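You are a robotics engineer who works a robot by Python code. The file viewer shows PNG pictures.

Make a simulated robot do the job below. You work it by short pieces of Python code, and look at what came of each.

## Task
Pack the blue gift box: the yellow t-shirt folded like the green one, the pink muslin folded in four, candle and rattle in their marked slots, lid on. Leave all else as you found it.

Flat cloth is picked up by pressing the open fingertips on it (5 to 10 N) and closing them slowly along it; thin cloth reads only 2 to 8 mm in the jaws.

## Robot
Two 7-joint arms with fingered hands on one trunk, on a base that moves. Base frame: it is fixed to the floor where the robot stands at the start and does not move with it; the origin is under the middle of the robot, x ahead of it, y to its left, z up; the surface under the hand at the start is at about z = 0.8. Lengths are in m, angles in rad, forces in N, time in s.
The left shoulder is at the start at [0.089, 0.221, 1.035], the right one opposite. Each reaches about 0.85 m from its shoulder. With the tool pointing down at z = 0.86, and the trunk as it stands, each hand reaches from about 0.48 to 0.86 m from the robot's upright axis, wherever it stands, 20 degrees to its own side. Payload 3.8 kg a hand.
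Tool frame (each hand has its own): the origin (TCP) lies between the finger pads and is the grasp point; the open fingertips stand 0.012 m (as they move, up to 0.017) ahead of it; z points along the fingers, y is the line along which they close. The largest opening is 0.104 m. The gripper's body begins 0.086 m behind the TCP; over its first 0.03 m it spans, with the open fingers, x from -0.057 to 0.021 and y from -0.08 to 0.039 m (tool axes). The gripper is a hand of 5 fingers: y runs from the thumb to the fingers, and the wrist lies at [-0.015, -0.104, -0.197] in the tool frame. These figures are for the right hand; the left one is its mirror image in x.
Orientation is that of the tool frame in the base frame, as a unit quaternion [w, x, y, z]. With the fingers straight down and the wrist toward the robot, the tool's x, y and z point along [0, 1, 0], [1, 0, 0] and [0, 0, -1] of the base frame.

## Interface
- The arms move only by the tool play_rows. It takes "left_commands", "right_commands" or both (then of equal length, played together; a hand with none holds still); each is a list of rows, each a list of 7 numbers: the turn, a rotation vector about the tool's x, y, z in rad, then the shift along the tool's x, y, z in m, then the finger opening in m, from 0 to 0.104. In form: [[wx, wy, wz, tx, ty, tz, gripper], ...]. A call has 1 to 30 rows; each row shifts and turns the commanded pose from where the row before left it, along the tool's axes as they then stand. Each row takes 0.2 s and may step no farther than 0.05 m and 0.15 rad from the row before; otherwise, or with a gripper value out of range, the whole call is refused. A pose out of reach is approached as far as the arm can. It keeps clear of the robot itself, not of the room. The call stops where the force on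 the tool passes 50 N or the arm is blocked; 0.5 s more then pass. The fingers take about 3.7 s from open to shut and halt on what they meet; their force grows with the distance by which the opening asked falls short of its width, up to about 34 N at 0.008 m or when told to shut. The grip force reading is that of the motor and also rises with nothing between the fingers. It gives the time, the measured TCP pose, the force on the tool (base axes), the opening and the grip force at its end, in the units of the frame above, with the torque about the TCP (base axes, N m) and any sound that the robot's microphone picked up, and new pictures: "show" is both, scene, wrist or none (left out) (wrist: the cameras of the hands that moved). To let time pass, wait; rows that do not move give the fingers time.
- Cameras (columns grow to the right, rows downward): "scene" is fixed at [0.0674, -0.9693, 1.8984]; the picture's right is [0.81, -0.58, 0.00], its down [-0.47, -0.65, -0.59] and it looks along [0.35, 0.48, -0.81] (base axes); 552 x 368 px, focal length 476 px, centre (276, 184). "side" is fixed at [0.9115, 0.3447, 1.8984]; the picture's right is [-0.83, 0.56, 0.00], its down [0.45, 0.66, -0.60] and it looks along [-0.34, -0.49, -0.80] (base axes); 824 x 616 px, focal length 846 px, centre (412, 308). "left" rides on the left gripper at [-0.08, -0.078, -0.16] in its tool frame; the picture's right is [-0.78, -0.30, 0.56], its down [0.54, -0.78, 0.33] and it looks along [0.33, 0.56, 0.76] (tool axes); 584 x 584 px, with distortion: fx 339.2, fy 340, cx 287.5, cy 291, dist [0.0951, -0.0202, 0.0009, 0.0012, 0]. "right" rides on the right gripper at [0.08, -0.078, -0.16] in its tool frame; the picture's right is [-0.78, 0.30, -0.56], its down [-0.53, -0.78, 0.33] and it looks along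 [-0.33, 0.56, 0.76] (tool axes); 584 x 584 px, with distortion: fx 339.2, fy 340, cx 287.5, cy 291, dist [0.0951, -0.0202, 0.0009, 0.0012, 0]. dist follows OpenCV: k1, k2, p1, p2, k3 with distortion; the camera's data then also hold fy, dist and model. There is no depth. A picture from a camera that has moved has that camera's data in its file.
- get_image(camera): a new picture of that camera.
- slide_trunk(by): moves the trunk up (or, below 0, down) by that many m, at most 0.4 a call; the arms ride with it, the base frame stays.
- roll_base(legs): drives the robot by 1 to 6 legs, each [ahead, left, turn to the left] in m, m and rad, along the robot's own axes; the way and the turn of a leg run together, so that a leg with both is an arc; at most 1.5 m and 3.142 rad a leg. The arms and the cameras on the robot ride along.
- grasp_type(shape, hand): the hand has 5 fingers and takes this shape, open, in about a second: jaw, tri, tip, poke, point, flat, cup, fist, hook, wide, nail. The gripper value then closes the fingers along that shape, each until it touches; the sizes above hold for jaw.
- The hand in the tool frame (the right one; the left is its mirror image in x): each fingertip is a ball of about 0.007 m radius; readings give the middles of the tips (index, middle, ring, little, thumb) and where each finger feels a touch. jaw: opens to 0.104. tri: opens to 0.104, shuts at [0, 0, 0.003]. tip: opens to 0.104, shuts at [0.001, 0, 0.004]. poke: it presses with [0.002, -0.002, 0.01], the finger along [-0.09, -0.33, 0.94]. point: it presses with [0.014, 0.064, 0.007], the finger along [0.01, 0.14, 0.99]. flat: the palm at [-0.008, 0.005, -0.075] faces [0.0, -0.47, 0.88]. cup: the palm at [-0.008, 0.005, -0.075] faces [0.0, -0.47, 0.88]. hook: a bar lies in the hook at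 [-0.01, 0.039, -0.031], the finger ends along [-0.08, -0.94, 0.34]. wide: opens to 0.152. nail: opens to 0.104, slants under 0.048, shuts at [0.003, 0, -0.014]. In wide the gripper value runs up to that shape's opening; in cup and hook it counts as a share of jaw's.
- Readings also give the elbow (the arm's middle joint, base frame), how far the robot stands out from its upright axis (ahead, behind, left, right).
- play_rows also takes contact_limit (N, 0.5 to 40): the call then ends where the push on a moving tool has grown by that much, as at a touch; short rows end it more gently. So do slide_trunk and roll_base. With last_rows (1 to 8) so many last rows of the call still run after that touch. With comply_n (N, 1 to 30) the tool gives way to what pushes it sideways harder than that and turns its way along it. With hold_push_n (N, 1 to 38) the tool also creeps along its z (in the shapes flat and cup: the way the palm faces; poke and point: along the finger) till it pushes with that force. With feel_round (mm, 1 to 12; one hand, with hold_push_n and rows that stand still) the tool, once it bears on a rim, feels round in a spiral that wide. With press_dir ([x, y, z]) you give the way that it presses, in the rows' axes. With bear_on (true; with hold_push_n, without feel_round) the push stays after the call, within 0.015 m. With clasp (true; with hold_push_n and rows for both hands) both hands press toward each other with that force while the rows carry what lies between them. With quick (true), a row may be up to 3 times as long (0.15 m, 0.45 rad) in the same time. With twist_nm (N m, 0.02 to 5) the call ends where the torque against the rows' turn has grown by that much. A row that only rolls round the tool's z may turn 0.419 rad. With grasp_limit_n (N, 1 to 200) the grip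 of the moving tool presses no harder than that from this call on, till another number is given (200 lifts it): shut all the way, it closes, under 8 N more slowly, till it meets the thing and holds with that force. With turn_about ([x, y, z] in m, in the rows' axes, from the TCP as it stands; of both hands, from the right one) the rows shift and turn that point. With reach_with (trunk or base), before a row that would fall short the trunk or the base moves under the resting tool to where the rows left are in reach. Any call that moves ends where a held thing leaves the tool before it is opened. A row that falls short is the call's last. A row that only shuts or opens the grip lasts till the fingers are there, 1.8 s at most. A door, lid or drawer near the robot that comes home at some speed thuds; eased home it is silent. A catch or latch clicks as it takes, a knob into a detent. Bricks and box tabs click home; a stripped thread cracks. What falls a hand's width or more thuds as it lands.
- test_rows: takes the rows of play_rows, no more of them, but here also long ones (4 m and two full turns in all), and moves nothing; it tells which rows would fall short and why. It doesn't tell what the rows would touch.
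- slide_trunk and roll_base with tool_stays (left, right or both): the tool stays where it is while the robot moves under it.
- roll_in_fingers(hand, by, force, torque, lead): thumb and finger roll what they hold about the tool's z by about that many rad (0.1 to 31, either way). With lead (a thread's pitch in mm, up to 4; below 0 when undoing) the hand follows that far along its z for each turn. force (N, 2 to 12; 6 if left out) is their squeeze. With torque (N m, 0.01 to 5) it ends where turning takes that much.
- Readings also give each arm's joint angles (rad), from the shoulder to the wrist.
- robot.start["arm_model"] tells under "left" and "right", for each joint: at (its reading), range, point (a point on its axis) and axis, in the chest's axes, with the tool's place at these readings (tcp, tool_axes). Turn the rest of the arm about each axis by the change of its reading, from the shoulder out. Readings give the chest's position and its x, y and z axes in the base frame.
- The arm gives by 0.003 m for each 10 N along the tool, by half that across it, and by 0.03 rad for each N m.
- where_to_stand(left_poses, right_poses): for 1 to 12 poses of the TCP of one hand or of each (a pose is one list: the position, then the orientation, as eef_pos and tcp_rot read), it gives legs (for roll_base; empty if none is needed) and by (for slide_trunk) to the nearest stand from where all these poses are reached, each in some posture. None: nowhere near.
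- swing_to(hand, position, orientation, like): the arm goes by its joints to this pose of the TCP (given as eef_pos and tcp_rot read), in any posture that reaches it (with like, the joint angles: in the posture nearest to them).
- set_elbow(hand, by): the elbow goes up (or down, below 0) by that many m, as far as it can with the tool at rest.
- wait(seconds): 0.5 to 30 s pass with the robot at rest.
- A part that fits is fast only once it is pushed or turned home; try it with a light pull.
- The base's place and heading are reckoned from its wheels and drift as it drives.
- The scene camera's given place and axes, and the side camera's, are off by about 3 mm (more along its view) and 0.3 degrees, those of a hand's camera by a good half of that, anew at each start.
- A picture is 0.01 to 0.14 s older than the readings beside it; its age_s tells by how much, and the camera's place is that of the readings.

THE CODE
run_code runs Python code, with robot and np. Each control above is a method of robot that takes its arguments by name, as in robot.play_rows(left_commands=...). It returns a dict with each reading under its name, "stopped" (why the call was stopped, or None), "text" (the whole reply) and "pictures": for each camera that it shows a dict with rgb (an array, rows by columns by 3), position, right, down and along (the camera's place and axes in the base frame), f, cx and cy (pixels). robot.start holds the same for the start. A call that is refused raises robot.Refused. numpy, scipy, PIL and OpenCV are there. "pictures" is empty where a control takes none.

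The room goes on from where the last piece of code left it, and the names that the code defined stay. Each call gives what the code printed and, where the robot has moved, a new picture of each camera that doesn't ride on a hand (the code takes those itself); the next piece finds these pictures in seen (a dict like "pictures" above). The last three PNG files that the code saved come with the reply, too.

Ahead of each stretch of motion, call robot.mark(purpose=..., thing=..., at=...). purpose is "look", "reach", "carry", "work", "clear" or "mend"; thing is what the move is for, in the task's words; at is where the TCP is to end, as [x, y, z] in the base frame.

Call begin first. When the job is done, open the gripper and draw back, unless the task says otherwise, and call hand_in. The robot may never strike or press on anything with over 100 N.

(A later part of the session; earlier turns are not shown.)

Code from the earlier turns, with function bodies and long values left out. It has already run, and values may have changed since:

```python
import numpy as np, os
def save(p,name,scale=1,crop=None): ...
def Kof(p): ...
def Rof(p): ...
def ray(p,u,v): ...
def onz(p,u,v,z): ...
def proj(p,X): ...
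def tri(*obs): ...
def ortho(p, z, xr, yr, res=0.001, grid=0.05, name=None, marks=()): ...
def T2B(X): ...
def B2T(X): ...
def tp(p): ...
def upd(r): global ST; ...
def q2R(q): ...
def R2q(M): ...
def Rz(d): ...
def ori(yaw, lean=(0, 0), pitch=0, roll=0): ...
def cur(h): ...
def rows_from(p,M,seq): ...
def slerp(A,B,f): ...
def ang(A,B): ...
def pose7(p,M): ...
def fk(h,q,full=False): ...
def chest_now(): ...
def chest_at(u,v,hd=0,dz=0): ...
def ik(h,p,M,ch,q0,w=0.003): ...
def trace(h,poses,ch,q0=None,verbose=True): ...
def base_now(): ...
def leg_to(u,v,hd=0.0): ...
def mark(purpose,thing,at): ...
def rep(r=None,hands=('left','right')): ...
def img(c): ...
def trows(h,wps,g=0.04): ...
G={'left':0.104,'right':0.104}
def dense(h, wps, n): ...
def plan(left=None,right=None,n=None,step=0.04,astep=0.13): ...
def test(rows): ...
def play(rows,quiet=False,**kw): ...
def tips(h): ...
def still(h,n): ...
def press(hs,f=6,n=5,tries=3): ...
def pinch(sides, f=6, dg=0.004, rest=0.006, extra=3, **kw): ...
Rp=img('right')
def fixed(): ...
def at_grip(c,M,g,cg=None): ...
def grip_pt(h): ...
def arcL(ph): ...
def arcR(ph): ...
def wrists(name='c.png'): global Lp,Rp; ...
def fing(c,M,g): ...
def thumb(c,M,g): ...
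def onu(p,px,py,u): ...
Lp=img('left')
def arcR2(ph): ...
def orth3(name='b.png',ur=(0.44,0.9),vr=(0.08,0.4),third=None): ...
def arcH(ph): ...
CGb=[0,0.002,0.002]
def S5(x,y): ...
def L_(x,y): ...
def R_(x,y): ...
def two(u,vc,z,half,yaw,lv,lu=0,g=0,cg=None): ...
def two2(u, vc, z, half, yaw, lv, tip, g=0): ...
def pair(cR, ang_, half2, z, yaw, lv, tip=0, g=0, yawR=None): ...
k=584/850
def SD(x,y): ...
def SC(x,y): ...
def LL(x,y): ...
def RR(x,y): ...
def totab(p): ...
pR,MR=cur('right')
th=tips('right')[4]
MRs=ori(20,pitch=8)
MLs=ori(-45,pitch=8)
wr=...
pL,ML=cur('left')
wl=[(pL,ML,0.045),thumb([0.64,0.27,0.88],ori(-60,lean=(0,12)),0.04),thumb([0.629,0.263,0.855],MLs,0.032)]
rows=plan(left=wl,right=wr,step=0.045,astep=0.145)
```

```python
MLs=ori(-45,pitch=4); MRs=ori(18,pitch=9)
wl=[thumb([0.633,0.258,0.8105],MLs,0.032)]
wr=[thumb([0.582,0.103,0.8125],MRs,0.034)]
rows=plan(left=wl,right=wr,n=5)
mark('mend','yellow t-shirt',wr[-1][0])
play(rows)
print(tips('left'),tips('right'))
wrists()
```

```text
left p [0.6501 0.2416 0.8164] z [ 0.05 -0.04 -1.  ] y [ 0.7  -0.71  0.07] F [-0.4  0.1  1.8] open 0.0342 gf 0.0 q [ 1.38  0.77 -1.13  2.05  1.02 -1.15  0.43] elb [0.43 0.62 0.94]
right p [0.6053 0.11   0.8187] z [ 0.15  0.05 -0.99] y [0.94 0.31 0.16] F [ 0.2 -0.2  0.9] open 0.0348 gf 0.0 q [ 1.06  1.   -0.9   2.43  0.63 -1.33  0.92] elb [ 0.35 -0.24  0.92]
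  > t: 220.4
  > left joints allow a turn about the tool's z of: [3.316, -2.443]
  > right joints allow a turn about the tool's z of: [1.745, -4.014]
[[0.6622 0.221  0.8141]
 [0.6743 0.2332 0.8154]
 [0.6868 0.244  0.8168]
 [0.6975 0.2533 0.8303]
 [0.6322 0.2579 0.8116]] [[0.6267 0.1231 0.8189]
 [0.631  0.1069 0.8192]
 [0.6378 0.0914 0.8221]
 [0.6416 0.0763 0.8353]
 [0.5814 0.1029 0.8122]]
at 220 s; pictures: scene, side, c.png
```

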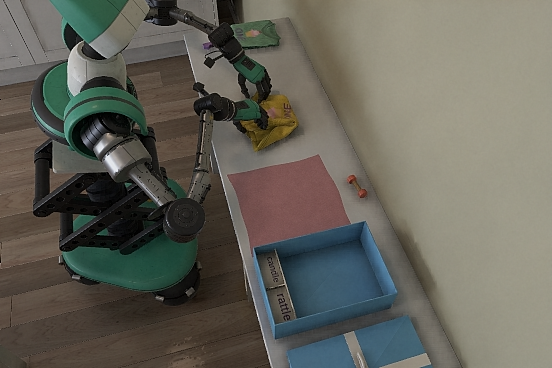

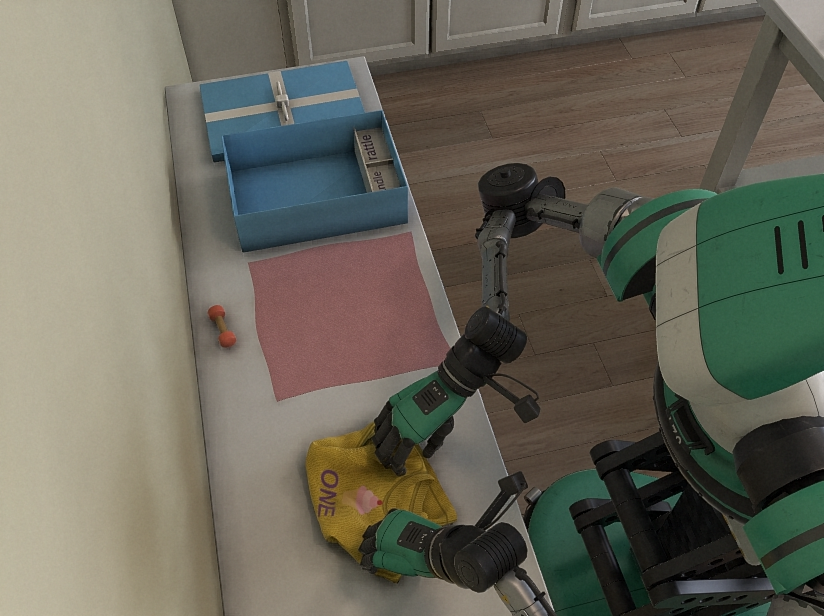

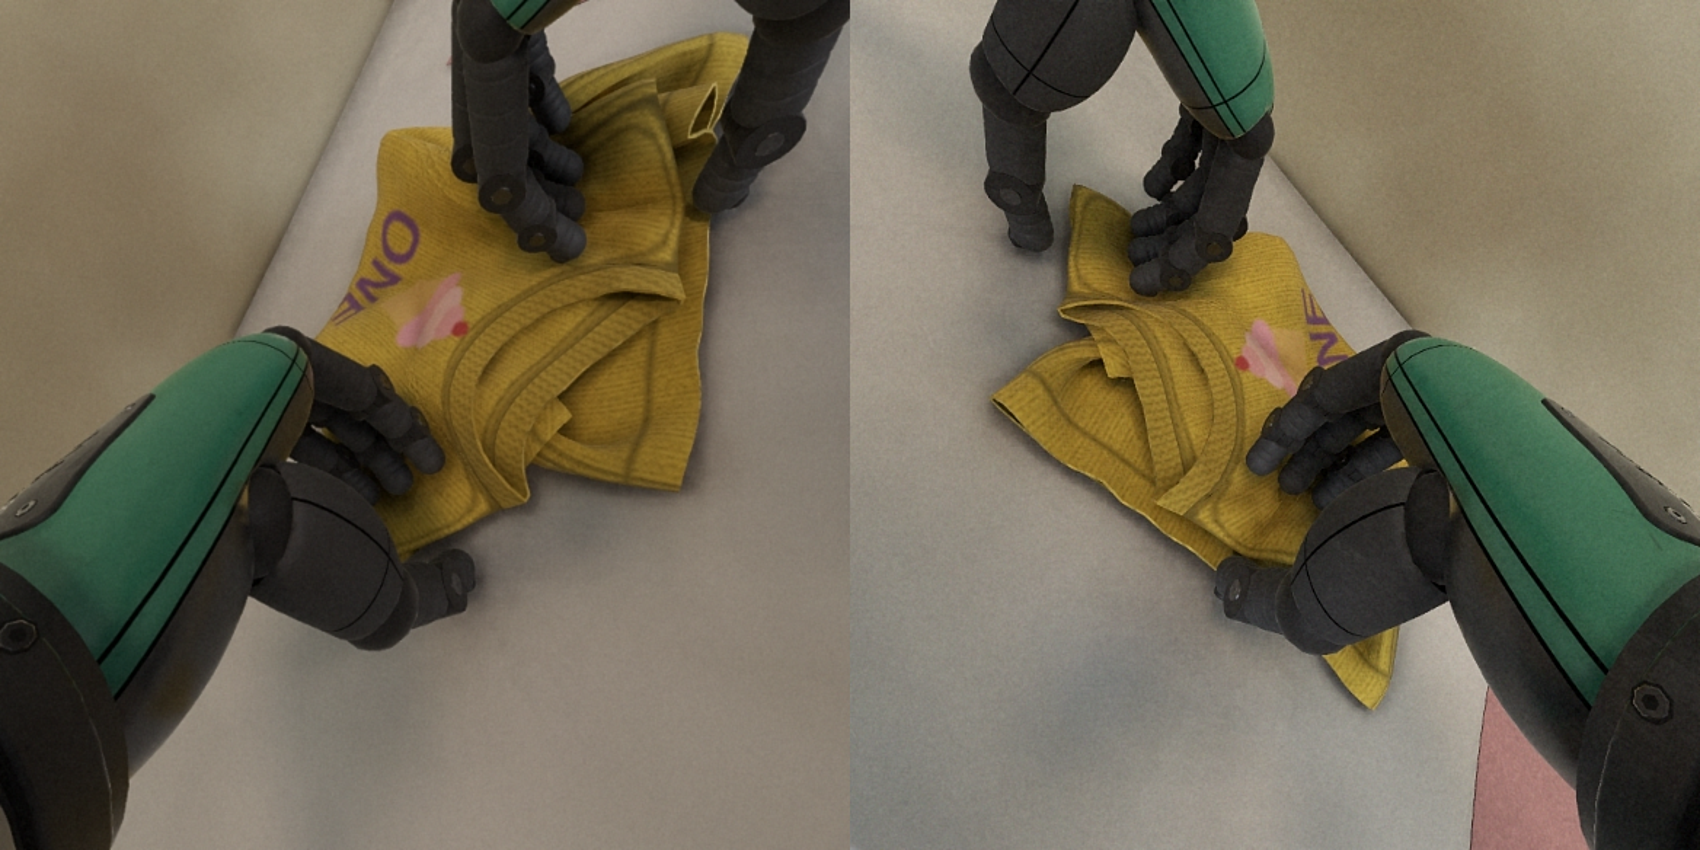

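```python
def closerows(sides,dg=0.006,rest=0.006,extra=2):
    n=int(np.ceil(max(G[h] for h in sides)/dg)); rows={}
    for h,sg in sides.items():
        g0=G[h]; gs=np.linspace(g0,0,n+1)[1:]; prev=g0; rs=[]
        for g in gs:
            ge=max(g,rest); rs.append([0,0,0,0,sg*(prev-ge)/2,0,float(g)]); prev=ge
        rs+=[[0,0,0,0,0,0,0.0]]*extra; rows[h+'_commands']=rs
    return rows
rows=closerows({'left':0.6,'right':0.6})
for r_ in rows['left_commands'][:6]: r_[5]=0.0004
play(rows)
print(tips('left'),tips('right'))
wrists()
```

```text
left p [0.6567 0.2362 0.8166] z [ 0.06 -0.05 -1.  ] y [ 0.71 -0.7   0.07] F [1.1 1.  6.8] open 0.0049 gf 24.9 q [ 1.38  0.75 -1.13  2.03  1.01 -1.14  0.42] elb [0.43 0.62 0.94]
right p [0.613  0.1128 0.821 ] z [ 0.15  0.05 -0.99] y [0.94 0.31 0.16] F [-0.2 -0.2  0.9] open 0.0041 gf 25.1 q [ 1.07  0.98 -0.9   2.4   0.64 -1.34  0.9 ] elb [ 0.36 -0.23  0.92]
  > t: 222.8
  > left_mean force: [0.98, 0.58, 6.62]
  > right_mean force: [0.01, -0.11, 0.66]
  > left joints allow a turn about the tool's z of: [3.316, -2.618]
  > right joints allow a turn about the tool's z of: [1.745, -4.014]
[[0.657  0.2207 0.8133]
 [0.6683 0.2388 0.8162]
 [0.6797 0.2526 0.816 ]
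 [0.691  0.2612 0.8293]
 [0.6522 0.2331 0.8173]] [[0.6199 0.1214 0.8192]
 [0.6256 0.1055 0.8179]
 [0.6251 0.0864 0.8216]
 [0.6298 0.0745 0.834 ]
 [0.6101 0.1128 0.8205]]
at 223 s; pictures: scene, side, c.png
```

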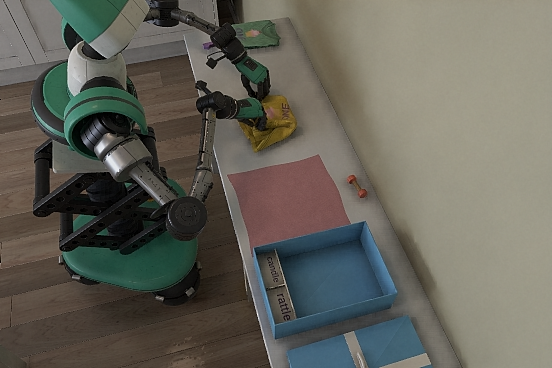

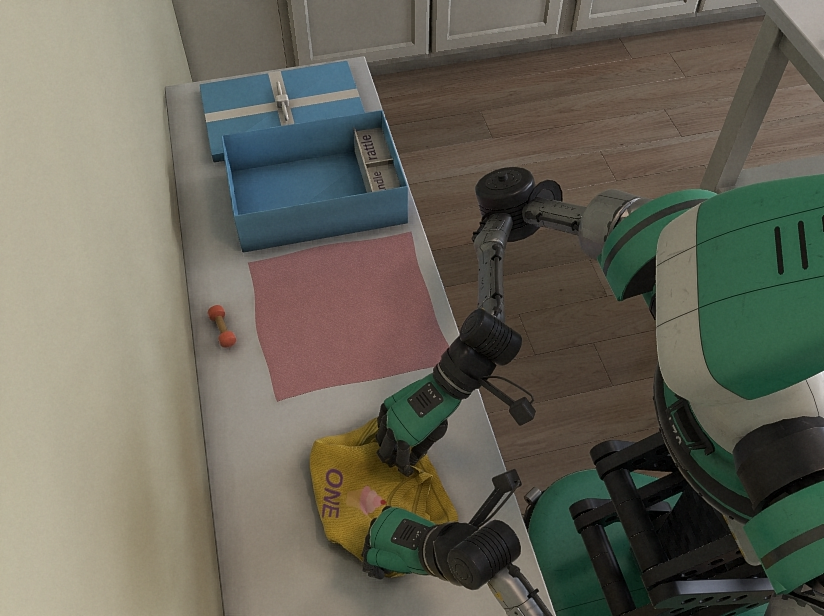

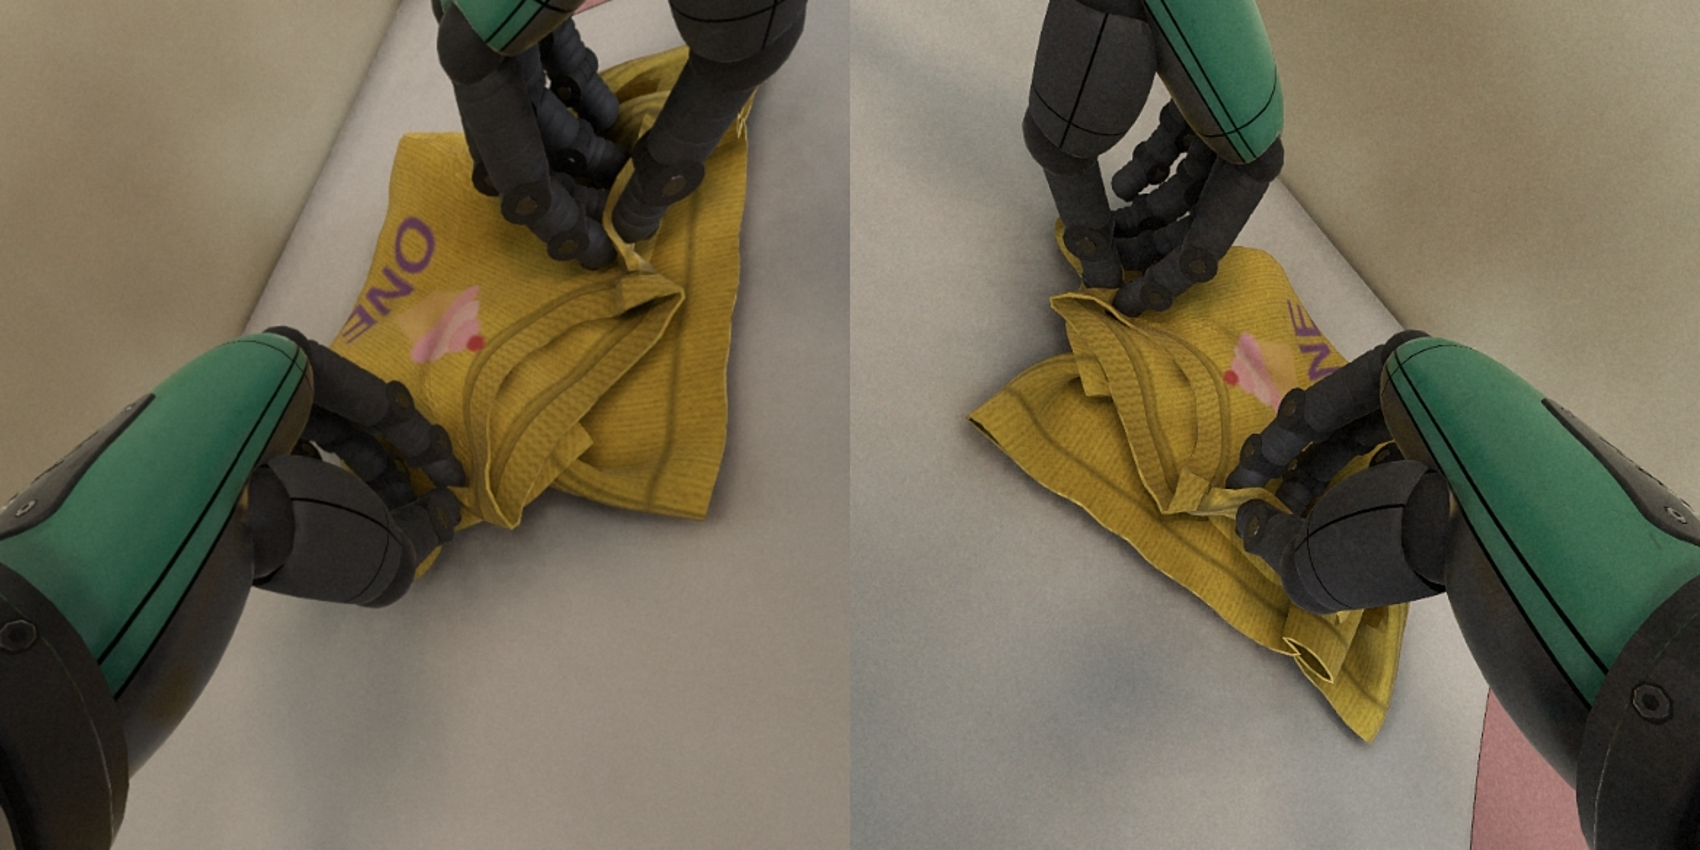

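```python
def two3(u,vc,z,half,yaw,lu=0,lv=0,g=0):
    return at_grip([u,vc+half,z],ori(-yaw,lean=(lu,lv)),g,CGb),at_grip([u,vc-half,z],ori(yaw,lean=(lu,-lv)),g,CGb)
W=[two3(0.67,0.18,0.93,0.067,30,-8),two3(0.69,0.195,1.06,0.069,30,-20),two3(0.66,0.21,1.17,0.069,30,-30)]
rows=plan(left=[w[0] for w in W],right=[w[1] for w in W],n=14)
if test(rows):
    mark('mend','yellow t-shirt',W[-1][0][0])
    play(rows)
    wrists(); sc,sd=fixed()
    save(sd,'a.png',3,(230,380,530,616)); save(sc,'b.png',5,(180,0,380,150))
```

```text
rows 14 | every row is in reach
left p [0.6587 0.2786 1.1676] z [ 0.49  0.   -0.87] y [ 0.75 -0.5   0.43] F [ 0.4 -1.  -0.1] open 0.0017 gf 24.9 q [ 1.98  0.63 -0.83  1.99  1.06 -1.61  0.55] elb [0.47 0.59 1.08]
right p [0.6579 0.1402 1.1702] z [ 0.5   0.   -0.87] y [0.75 0.5  0.43] F [-0.2  0.8  0.4] open 0.0026 gf 25.0 q [ 1.88  0.59 -0.71  1.99  1.01 -1.67  0.48] elb [ 0.47 -0.15  1.06]
  > t: 227.4
  > left joints allow a turn about the tool's z of: [2.967, -2.793]
  > right joints allow a turn about the tool's z of: [2.793, -2.967]
at 229 s; pictures: scene, side, c.png, a.png, b.png
```

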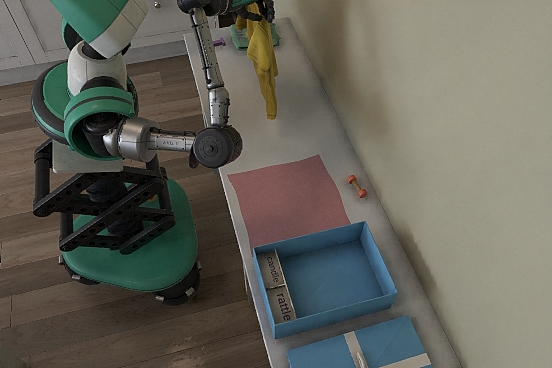

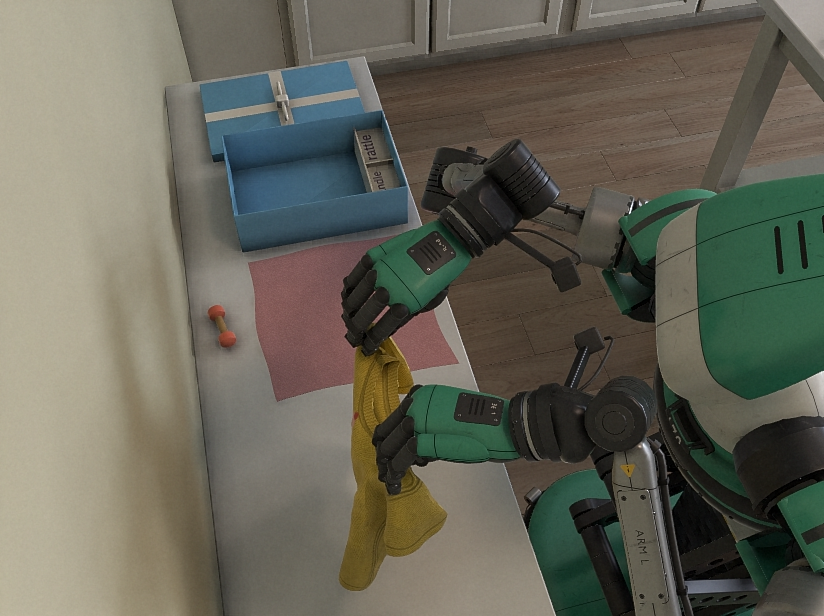

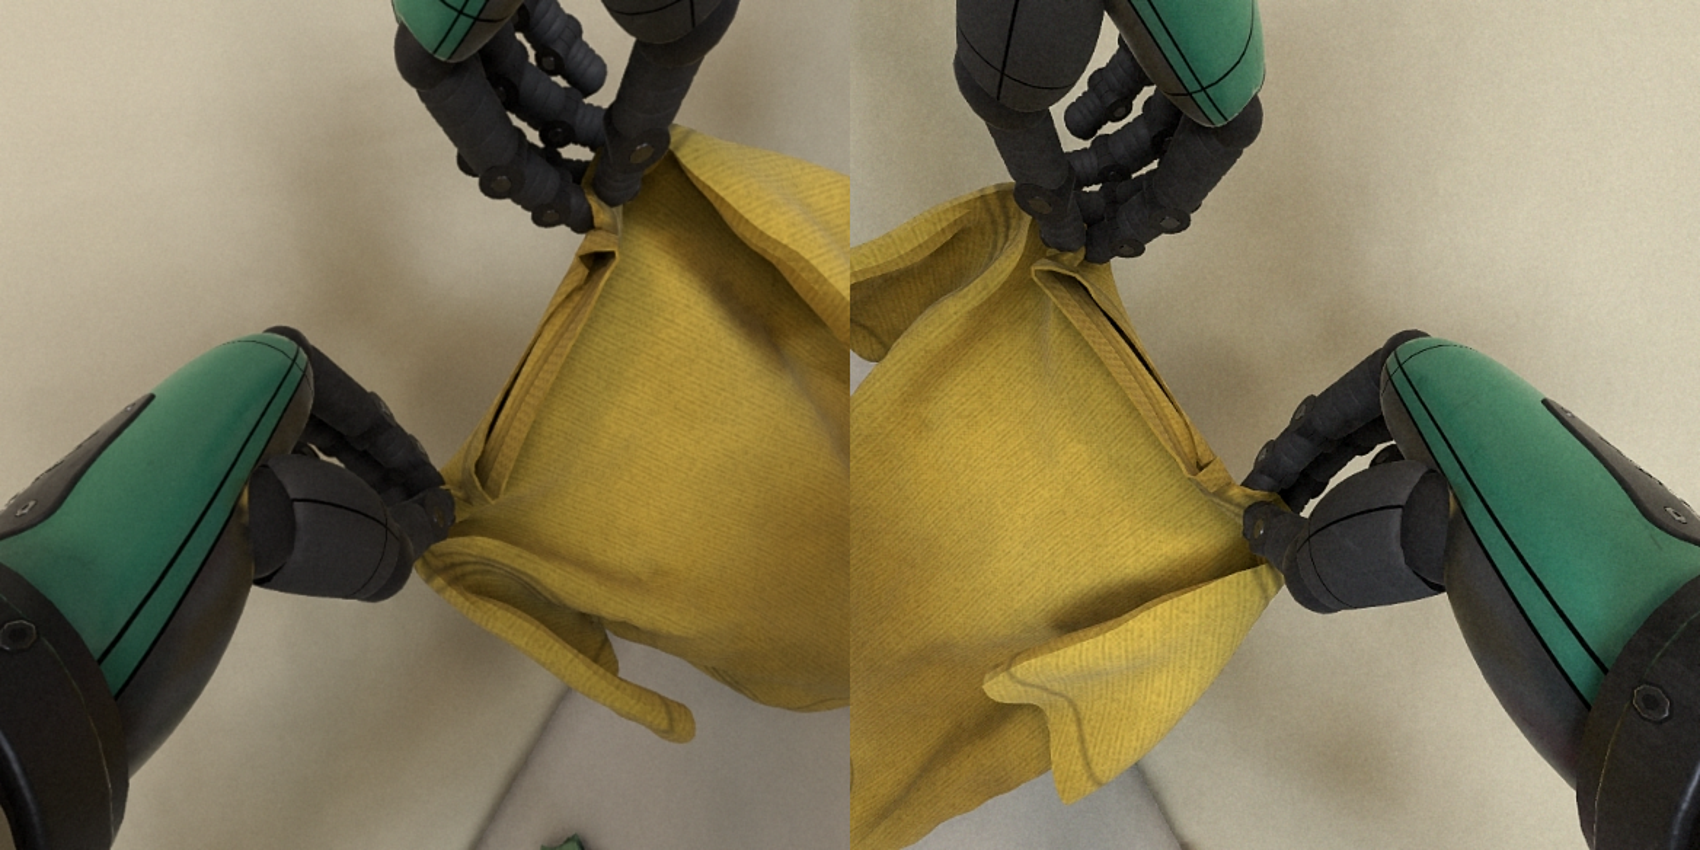

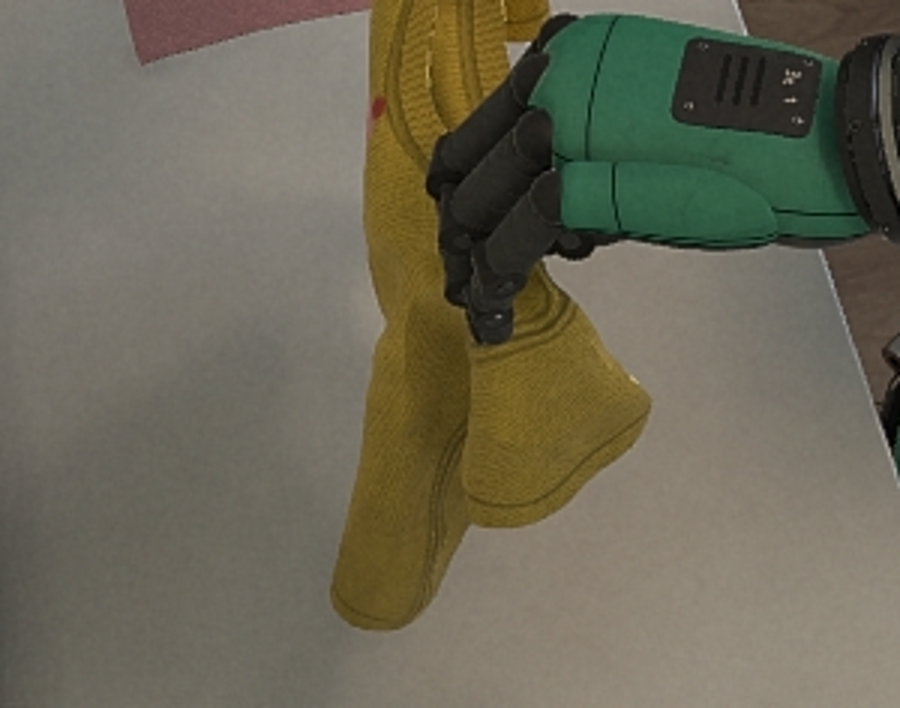

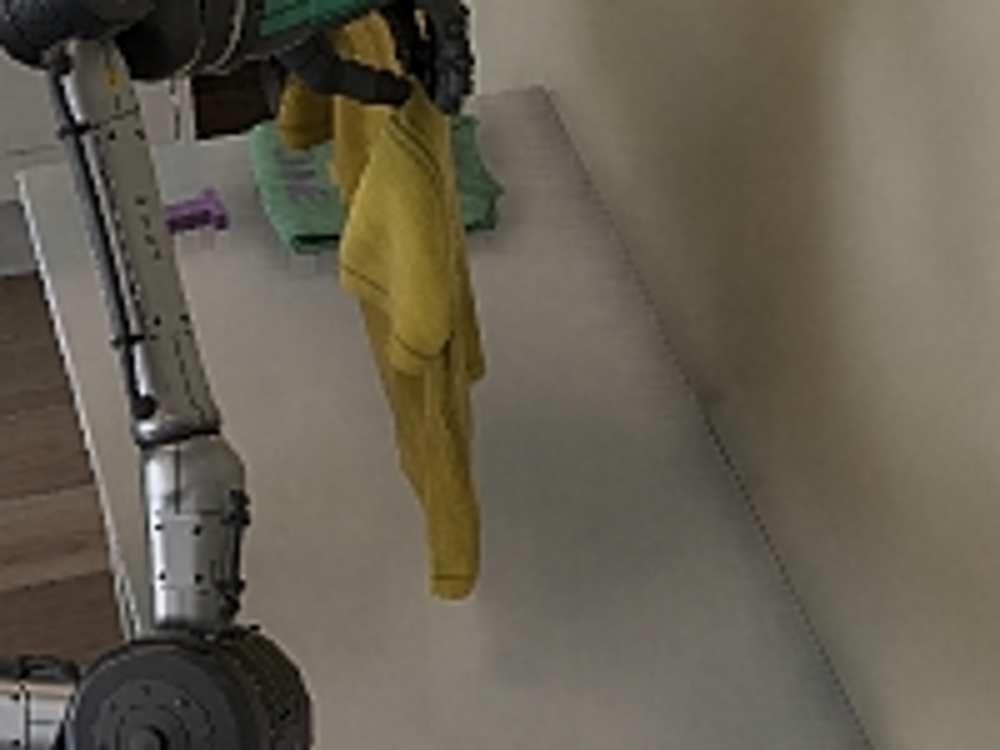

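```python
ch=chest_at(*base_now())
for (u,z,yaw,lu,lv) in ((0.47,1.15,35,-5,10),(0.46,1.13,40,0,20),(0.46,1.13,35,10,25),(0.5,1.13,35,0,15),(0.5,1.13,40,-10,25)):
    a,b=two3(u,0.21,z,0.069,yaw,lu,lv)
    r=robot.test_rows(left_commands=trows('left',[(a[0],a[1])],0),right_commands=trows('right',[(b[0],b[1])],0))
    print(u,z,yaw,lu,lv,' | '.join(l for l in r['text'].split('\n') if 'fingertips' not in l)[:400])
```

```text
0.47 1.15 35 -5 10 every row is in reach
0.46 1.13 40 0 20 every row is in reach
0.46 1.13 35 10 25 every row is in reach
0.5 1.13 35 0 15 every row is in reach
0.5 1.13 40 -10 25 every row is in reach
at 230 s; pictures: scene, side
```

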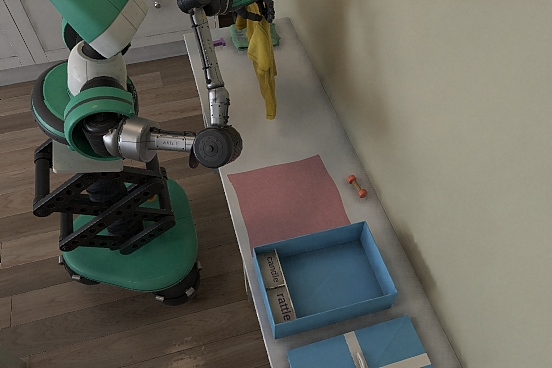

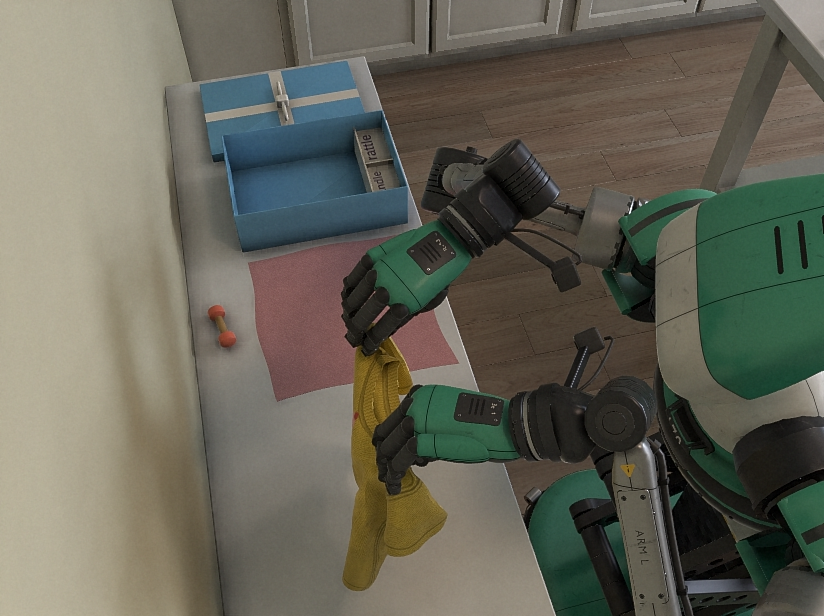

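```python
W=[two3(0.55,0.22,1.17,0.069,32,-15,8),two3(0.445,0.22,1.145,0.069,36,0,18),two3(0.445,0.22,1.05,0.069,36,5,18),two3(0.56,0.22,0.95,0.069,32,5,12),two3(0.70,0.22,0.885,0.069,26,0,8),two3(0.80,0.22,0.85,0.069,22,-8,8)]
rows=plan(left=[w[0] for w in W],right=[w[1] for w in W],n=26)
A=np.array(rows['left_commands']); print(np.abs(A[:,3:6]).sum(1).max(),np.linalg.norm(A[:,3:6],axis=1).max(),np.linalg.norm(A[:,:3],axis=1).max())
for i,h in enumerate(('left','right')): trace(h,[(w[i][0],w[i][1]) for w in W],ch)
test(rows)
```

```text
0.07148614474868452 0.04153928178908805 0.07207635289151718
left [0.548 0.29  1.171] err 0.0000 0.000 q [ 1.99  0.67 -0.63  2.09  1.44 -1.79  0.77] elb [0.45 0.61 1.09] wr [0.42 0.38 1.33]
left [0.443 0.291 1.147] err 0.0000 0.000 q [ 1.87  0.75 -0.41  2.28  1.81 -1.77  1.05] elb [0.44 0.63 1.07] wr [0.37 0.42 1.31]
left [0.444 0.291 1.052] err 0.0085 0.020 q [ 1.55  0.88 -0.38  2.46  1.77 -1.64  1.  ] elb [0.41 0.66 1.  ] wr [0.39 0.42 1.23]
left [0.558 0.29  0.952] err 0.0000 0.000 q [ 1.33  0.9  -0.65  2.34  1.36 -1.5   0.76] elb [0.4  0.66 0.96] wr [0.49 0.4  1.14]
left [0.698 0.29  0.887] err 0.0000 0.000 q [ 1.34  0.72 -0.86  1.94  1.04 -1.36  0.58] elb [0.43 0.62 0.94] wr [0.61 0.38 1.07]
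left [0.798 0.29  0.852] err 0.0000 0.000 q [ 1.35  0.59 -0.93  1.63  0.85 -1.13  0.49] elb [0.45 0.58 0.93] wr [0.68 0.37 1.03]
right [0.548 0.15  1.171] err 0.0000 0.000 q [ 1.92  0.57 -0.54  2.09  1.37 -1.89  0.76] elb [ 0.47 -0.15  1.08] wr [0.42 0.06 1.33]
right [0.443 0.149 1.147] err 0.0000 0.000 q [ 1.81  0.6  -0.32  2.28  1.73 -1.91  1.08] elb [ 0.46 -0.16  1.05] wr [0.37 0.02 1.31]
right [0.444 0.149 1.052] err 0.0083 0.019 q [ 1.47  0.69 -0.29  2.46  1.68 -1.81  1.03] elb [ 0.44 -0.18  0.97] wr [0.39 0.02 1.23]
right [0.558 0.15  0.952] err 0.0000 0.000 q [ 1.21  0.77 -0.52  2.34  1.28 -1.63  0.73] elb [ 0.41 -0.19  0.92] wr [0.49 0.04 1.14]
right [0.698 0.15  0.887] err 0.0000 0.000 q [ 1.24  0.64 -0.73  1.94  0.97 -1.44  0.52] elb [ 0.43 -0.16  0.91] wr [0.61 0.06 1.07]
right [0.798 0.15  0.852] err 0.0000 0.000 q [ 1.27  0.52 -0.8   1.63  0.78 -1.2   0.43] elb [ 0.45 -0.13  0.91] wr [0.68 0.07 1.03]
rows 26 | left hand would fall short: row 14 (row 14: joint 4 at its end (1 is at the shoulder); short by 0.023 m and 0.017 rad; another posture of the arm reaches the last pose; with reach_with the robot looks for a place from which the rows are in reach) / right hand would fall short: row 14 (row 14: joint 4 at its end (1 is at the shoulder); short by 0.01 m and 0.017 rad; another posture of the arm reaches the last pose; with reach_with the robot looks for a place from which the rows are in reach)
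at 230 s; pictures: scene, side
```

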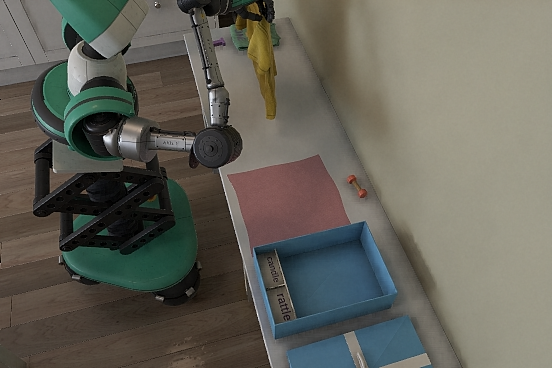

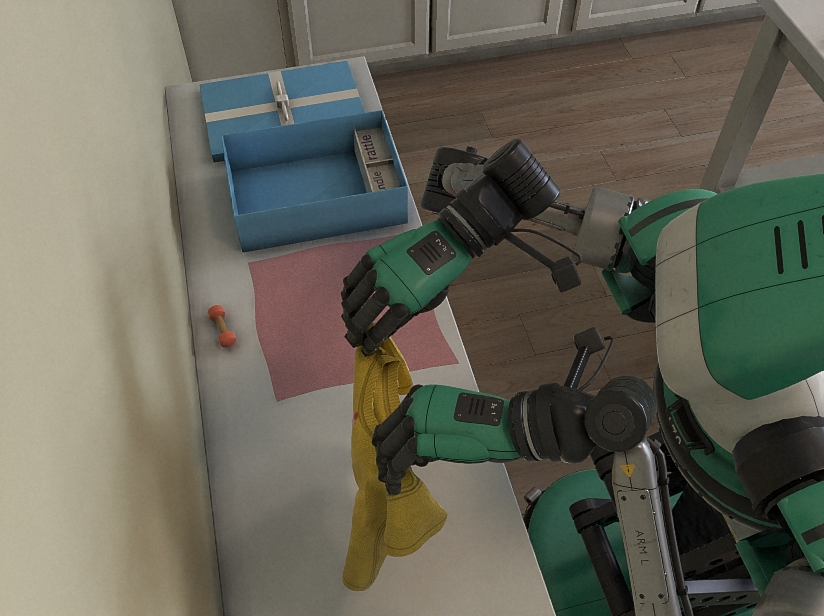

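```python
W=[two3(0.55,0.22,1.17,0.069,32,-15,8),two3(0.448,0.22,1.15,0.069,36,2,18),two3(0.458,0.22,1.075,0.069,36,10,18),two3(0.57,0.22,0.965,0.069,32,8,12),two3(0.70,0.22,0.895,0.069,26,0,8),two3(0.795,0.22,0.858,0.069,22,-8,8)]
rows=plan(left=[w[0] for w in W],right=[w[1] for w in W],n=27)
if test(rows):
    mark('mend','yellow t-shirt',W[-1][0][0])
    play(rows)
    wrists(); sc,sd=fixed()
    save(sd,'a.png',2.5,(170,330,530,616)); save(sc,'b.png',4,(170,0,400,180))
```

```text
rows 27 | every row is in reach
left p [0.793  0.2904 0.8596] z [ 0.14 -0.14 -0.98] y [ 0.92 -0.36  0.18] F [-0.1 -0.6  0.1] open 0.0017 gf 25.3 q [ 1.42  0.65 -1.    1.67  0.9  -1.12  0.55] elb [0.45 0.59 0.94]
right p [0.7934 0.1498 0.8612] z [ 0.14  0.13 -0.98] y [0.91 0.37 0.18] F [-0.1  0.8  1.1] open 0.0 gf 25.1 q [ 1.4   0.59 -0.97  1.64  0.88 -1.15  0.52] elb [ 0.45 -0.15  0.94]
  > t: 236.5
  > left joints allow a turn about the tool's z of: [1.745, -2.443]
  > right joints allow a turn about the tool's z of: [2.269, -1.745]
at 237 s; pictures: scene, side, c.png, a.png, b.png
```

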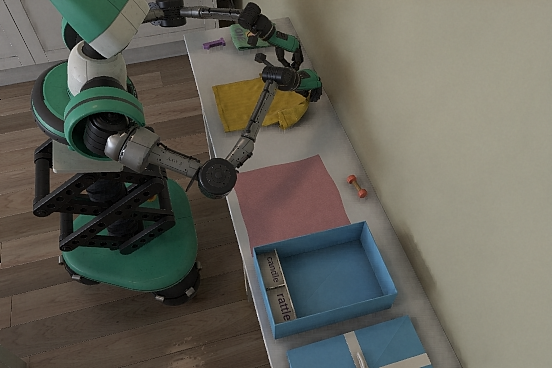

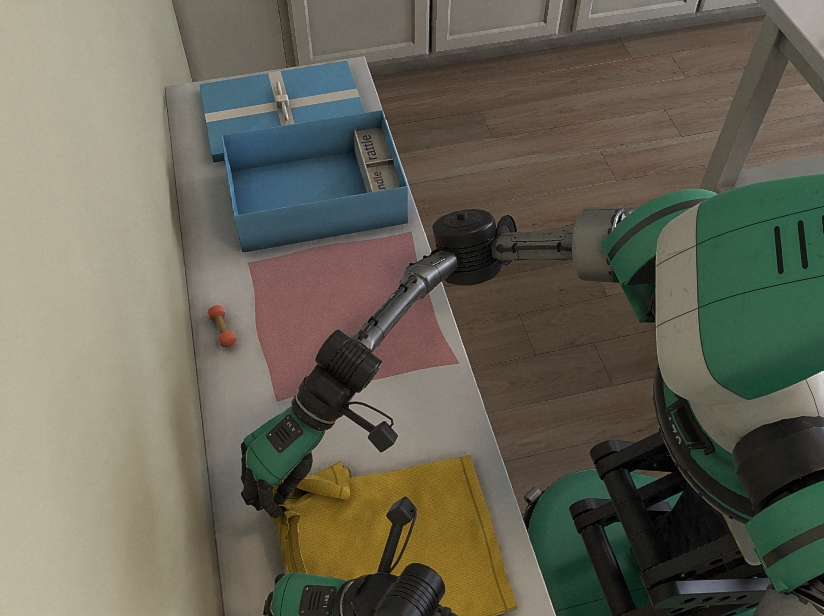

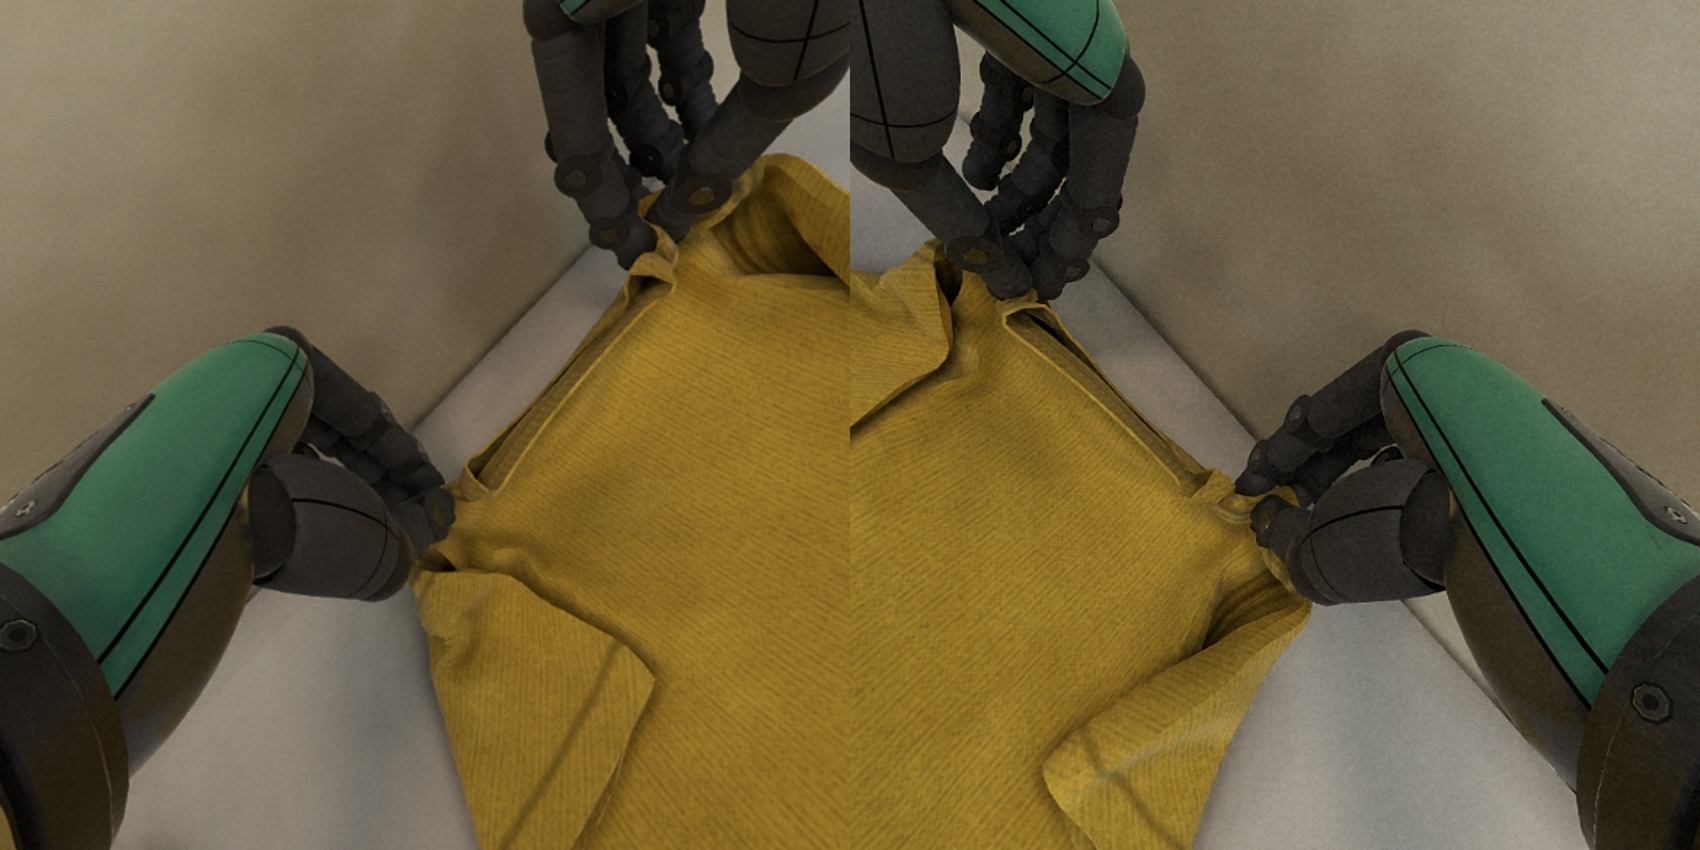

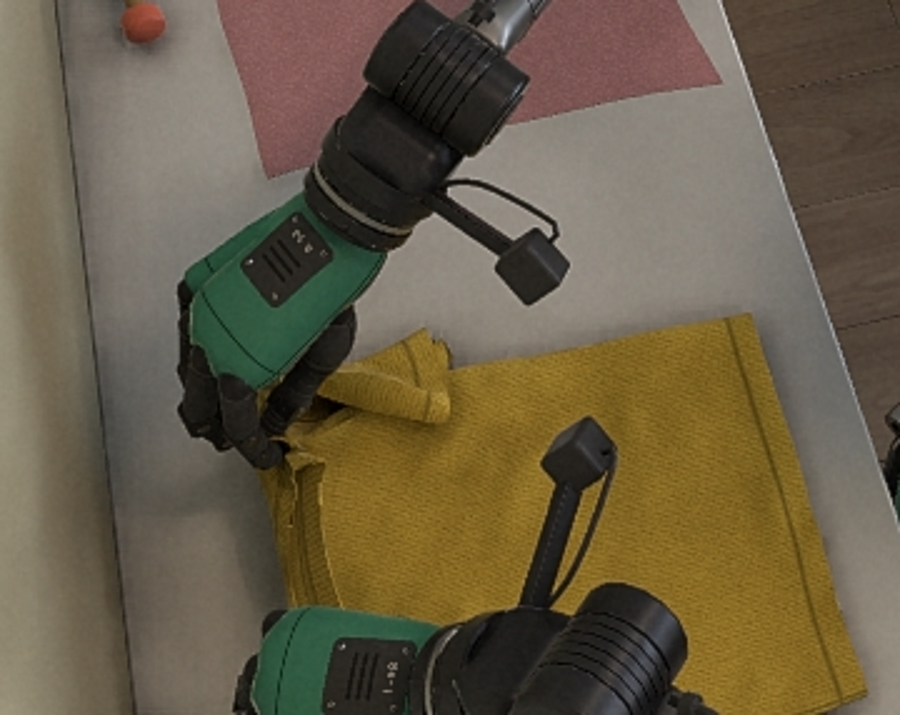

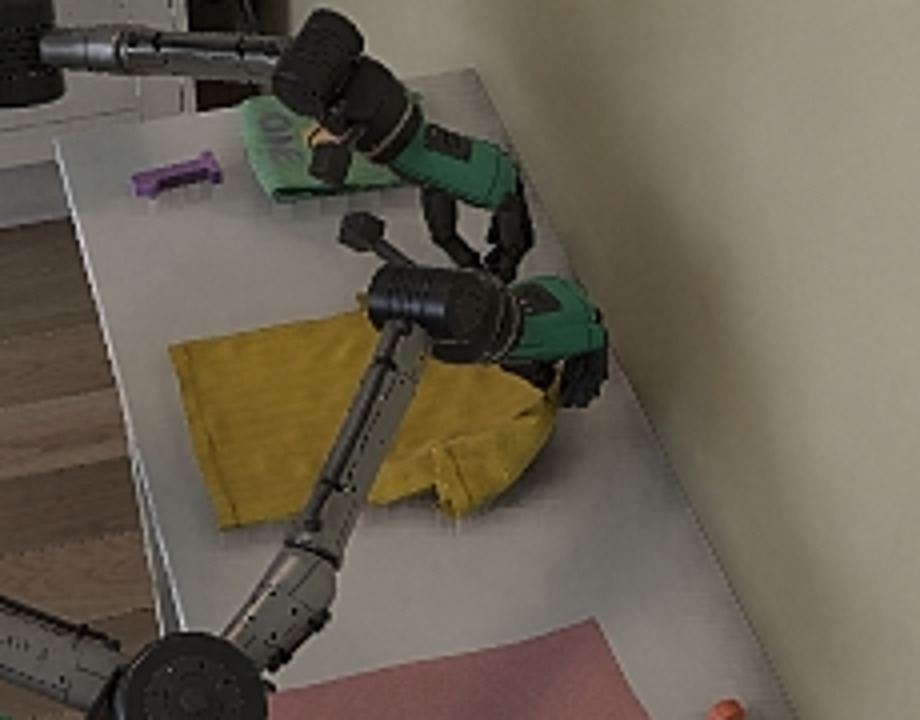

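```python
W=[two3(0.806,0.22,0.836,0.069,22,-6,8)]
a,b=W[0]
wl=[a,(a[0]+[0.002,0,0],a[1],0.03),(a[0]+[0.0,0.005,0.03],a[1],0.036),at_grip([0.76,0.32,0.93],ori(-40,lean=(-8,8)),0.04,CGb)]
b=(b[0]+[0,0,-0.005],b[1],0)
wr=[b,(b[0]+[0.002,0,0],b[1],0.03),(b[0]+[0.0,-0.005,0.03],b[1],0.036),at_grip([0.76,0.11,0.925],ori(45,lean=(-8,-8)),0.04,CGb)]
rows=plan(left=wl,right=wr,n=16)
if test(rows):
    mark('mend','yellow t-shirt',wl[-1][0])
    play(rows)
    wrists(); sc,sd=fixed()
    save(sd,'a.png',2.5,(170,330,530,616)); save(sc,'b.png',4,(170,0,400,180))
```

```text
rows 16 | every row is in reach
left p [0.7584 0.3221 0.931 ] z [ 0.14 -0.14 -0.98] y [ 0.75 -0.63  0.2 ] F [ 0.4 -0.1 -0.1] open 0.04 gf 0.1 q [ 1.48  0.78 -0.89  1.73  1.27 -1.17  0.13] elb [0.44 0.63 0.97]
right p [0.7576 0.1075 0.9263] z [ 0.14  0.14 -0.98] y [0.7  0.69 0.2 ] F [0.5 0.3 0.4] open 0.0377 gf 0.1 q [ 1.44  0.74 -0.84  1.69  1.31 -1.18 -0.02] elb [ 0.43 -0.19  0.96]
  > t: 241.7
  > left joints allow a turn about the tool's z of: [1.92, -3.142]
  > right joints allow a turn about the tool's z of: [3.142, -1.745]
at 242 s; pictures: scene, side, c.png, a.png, b.png
```

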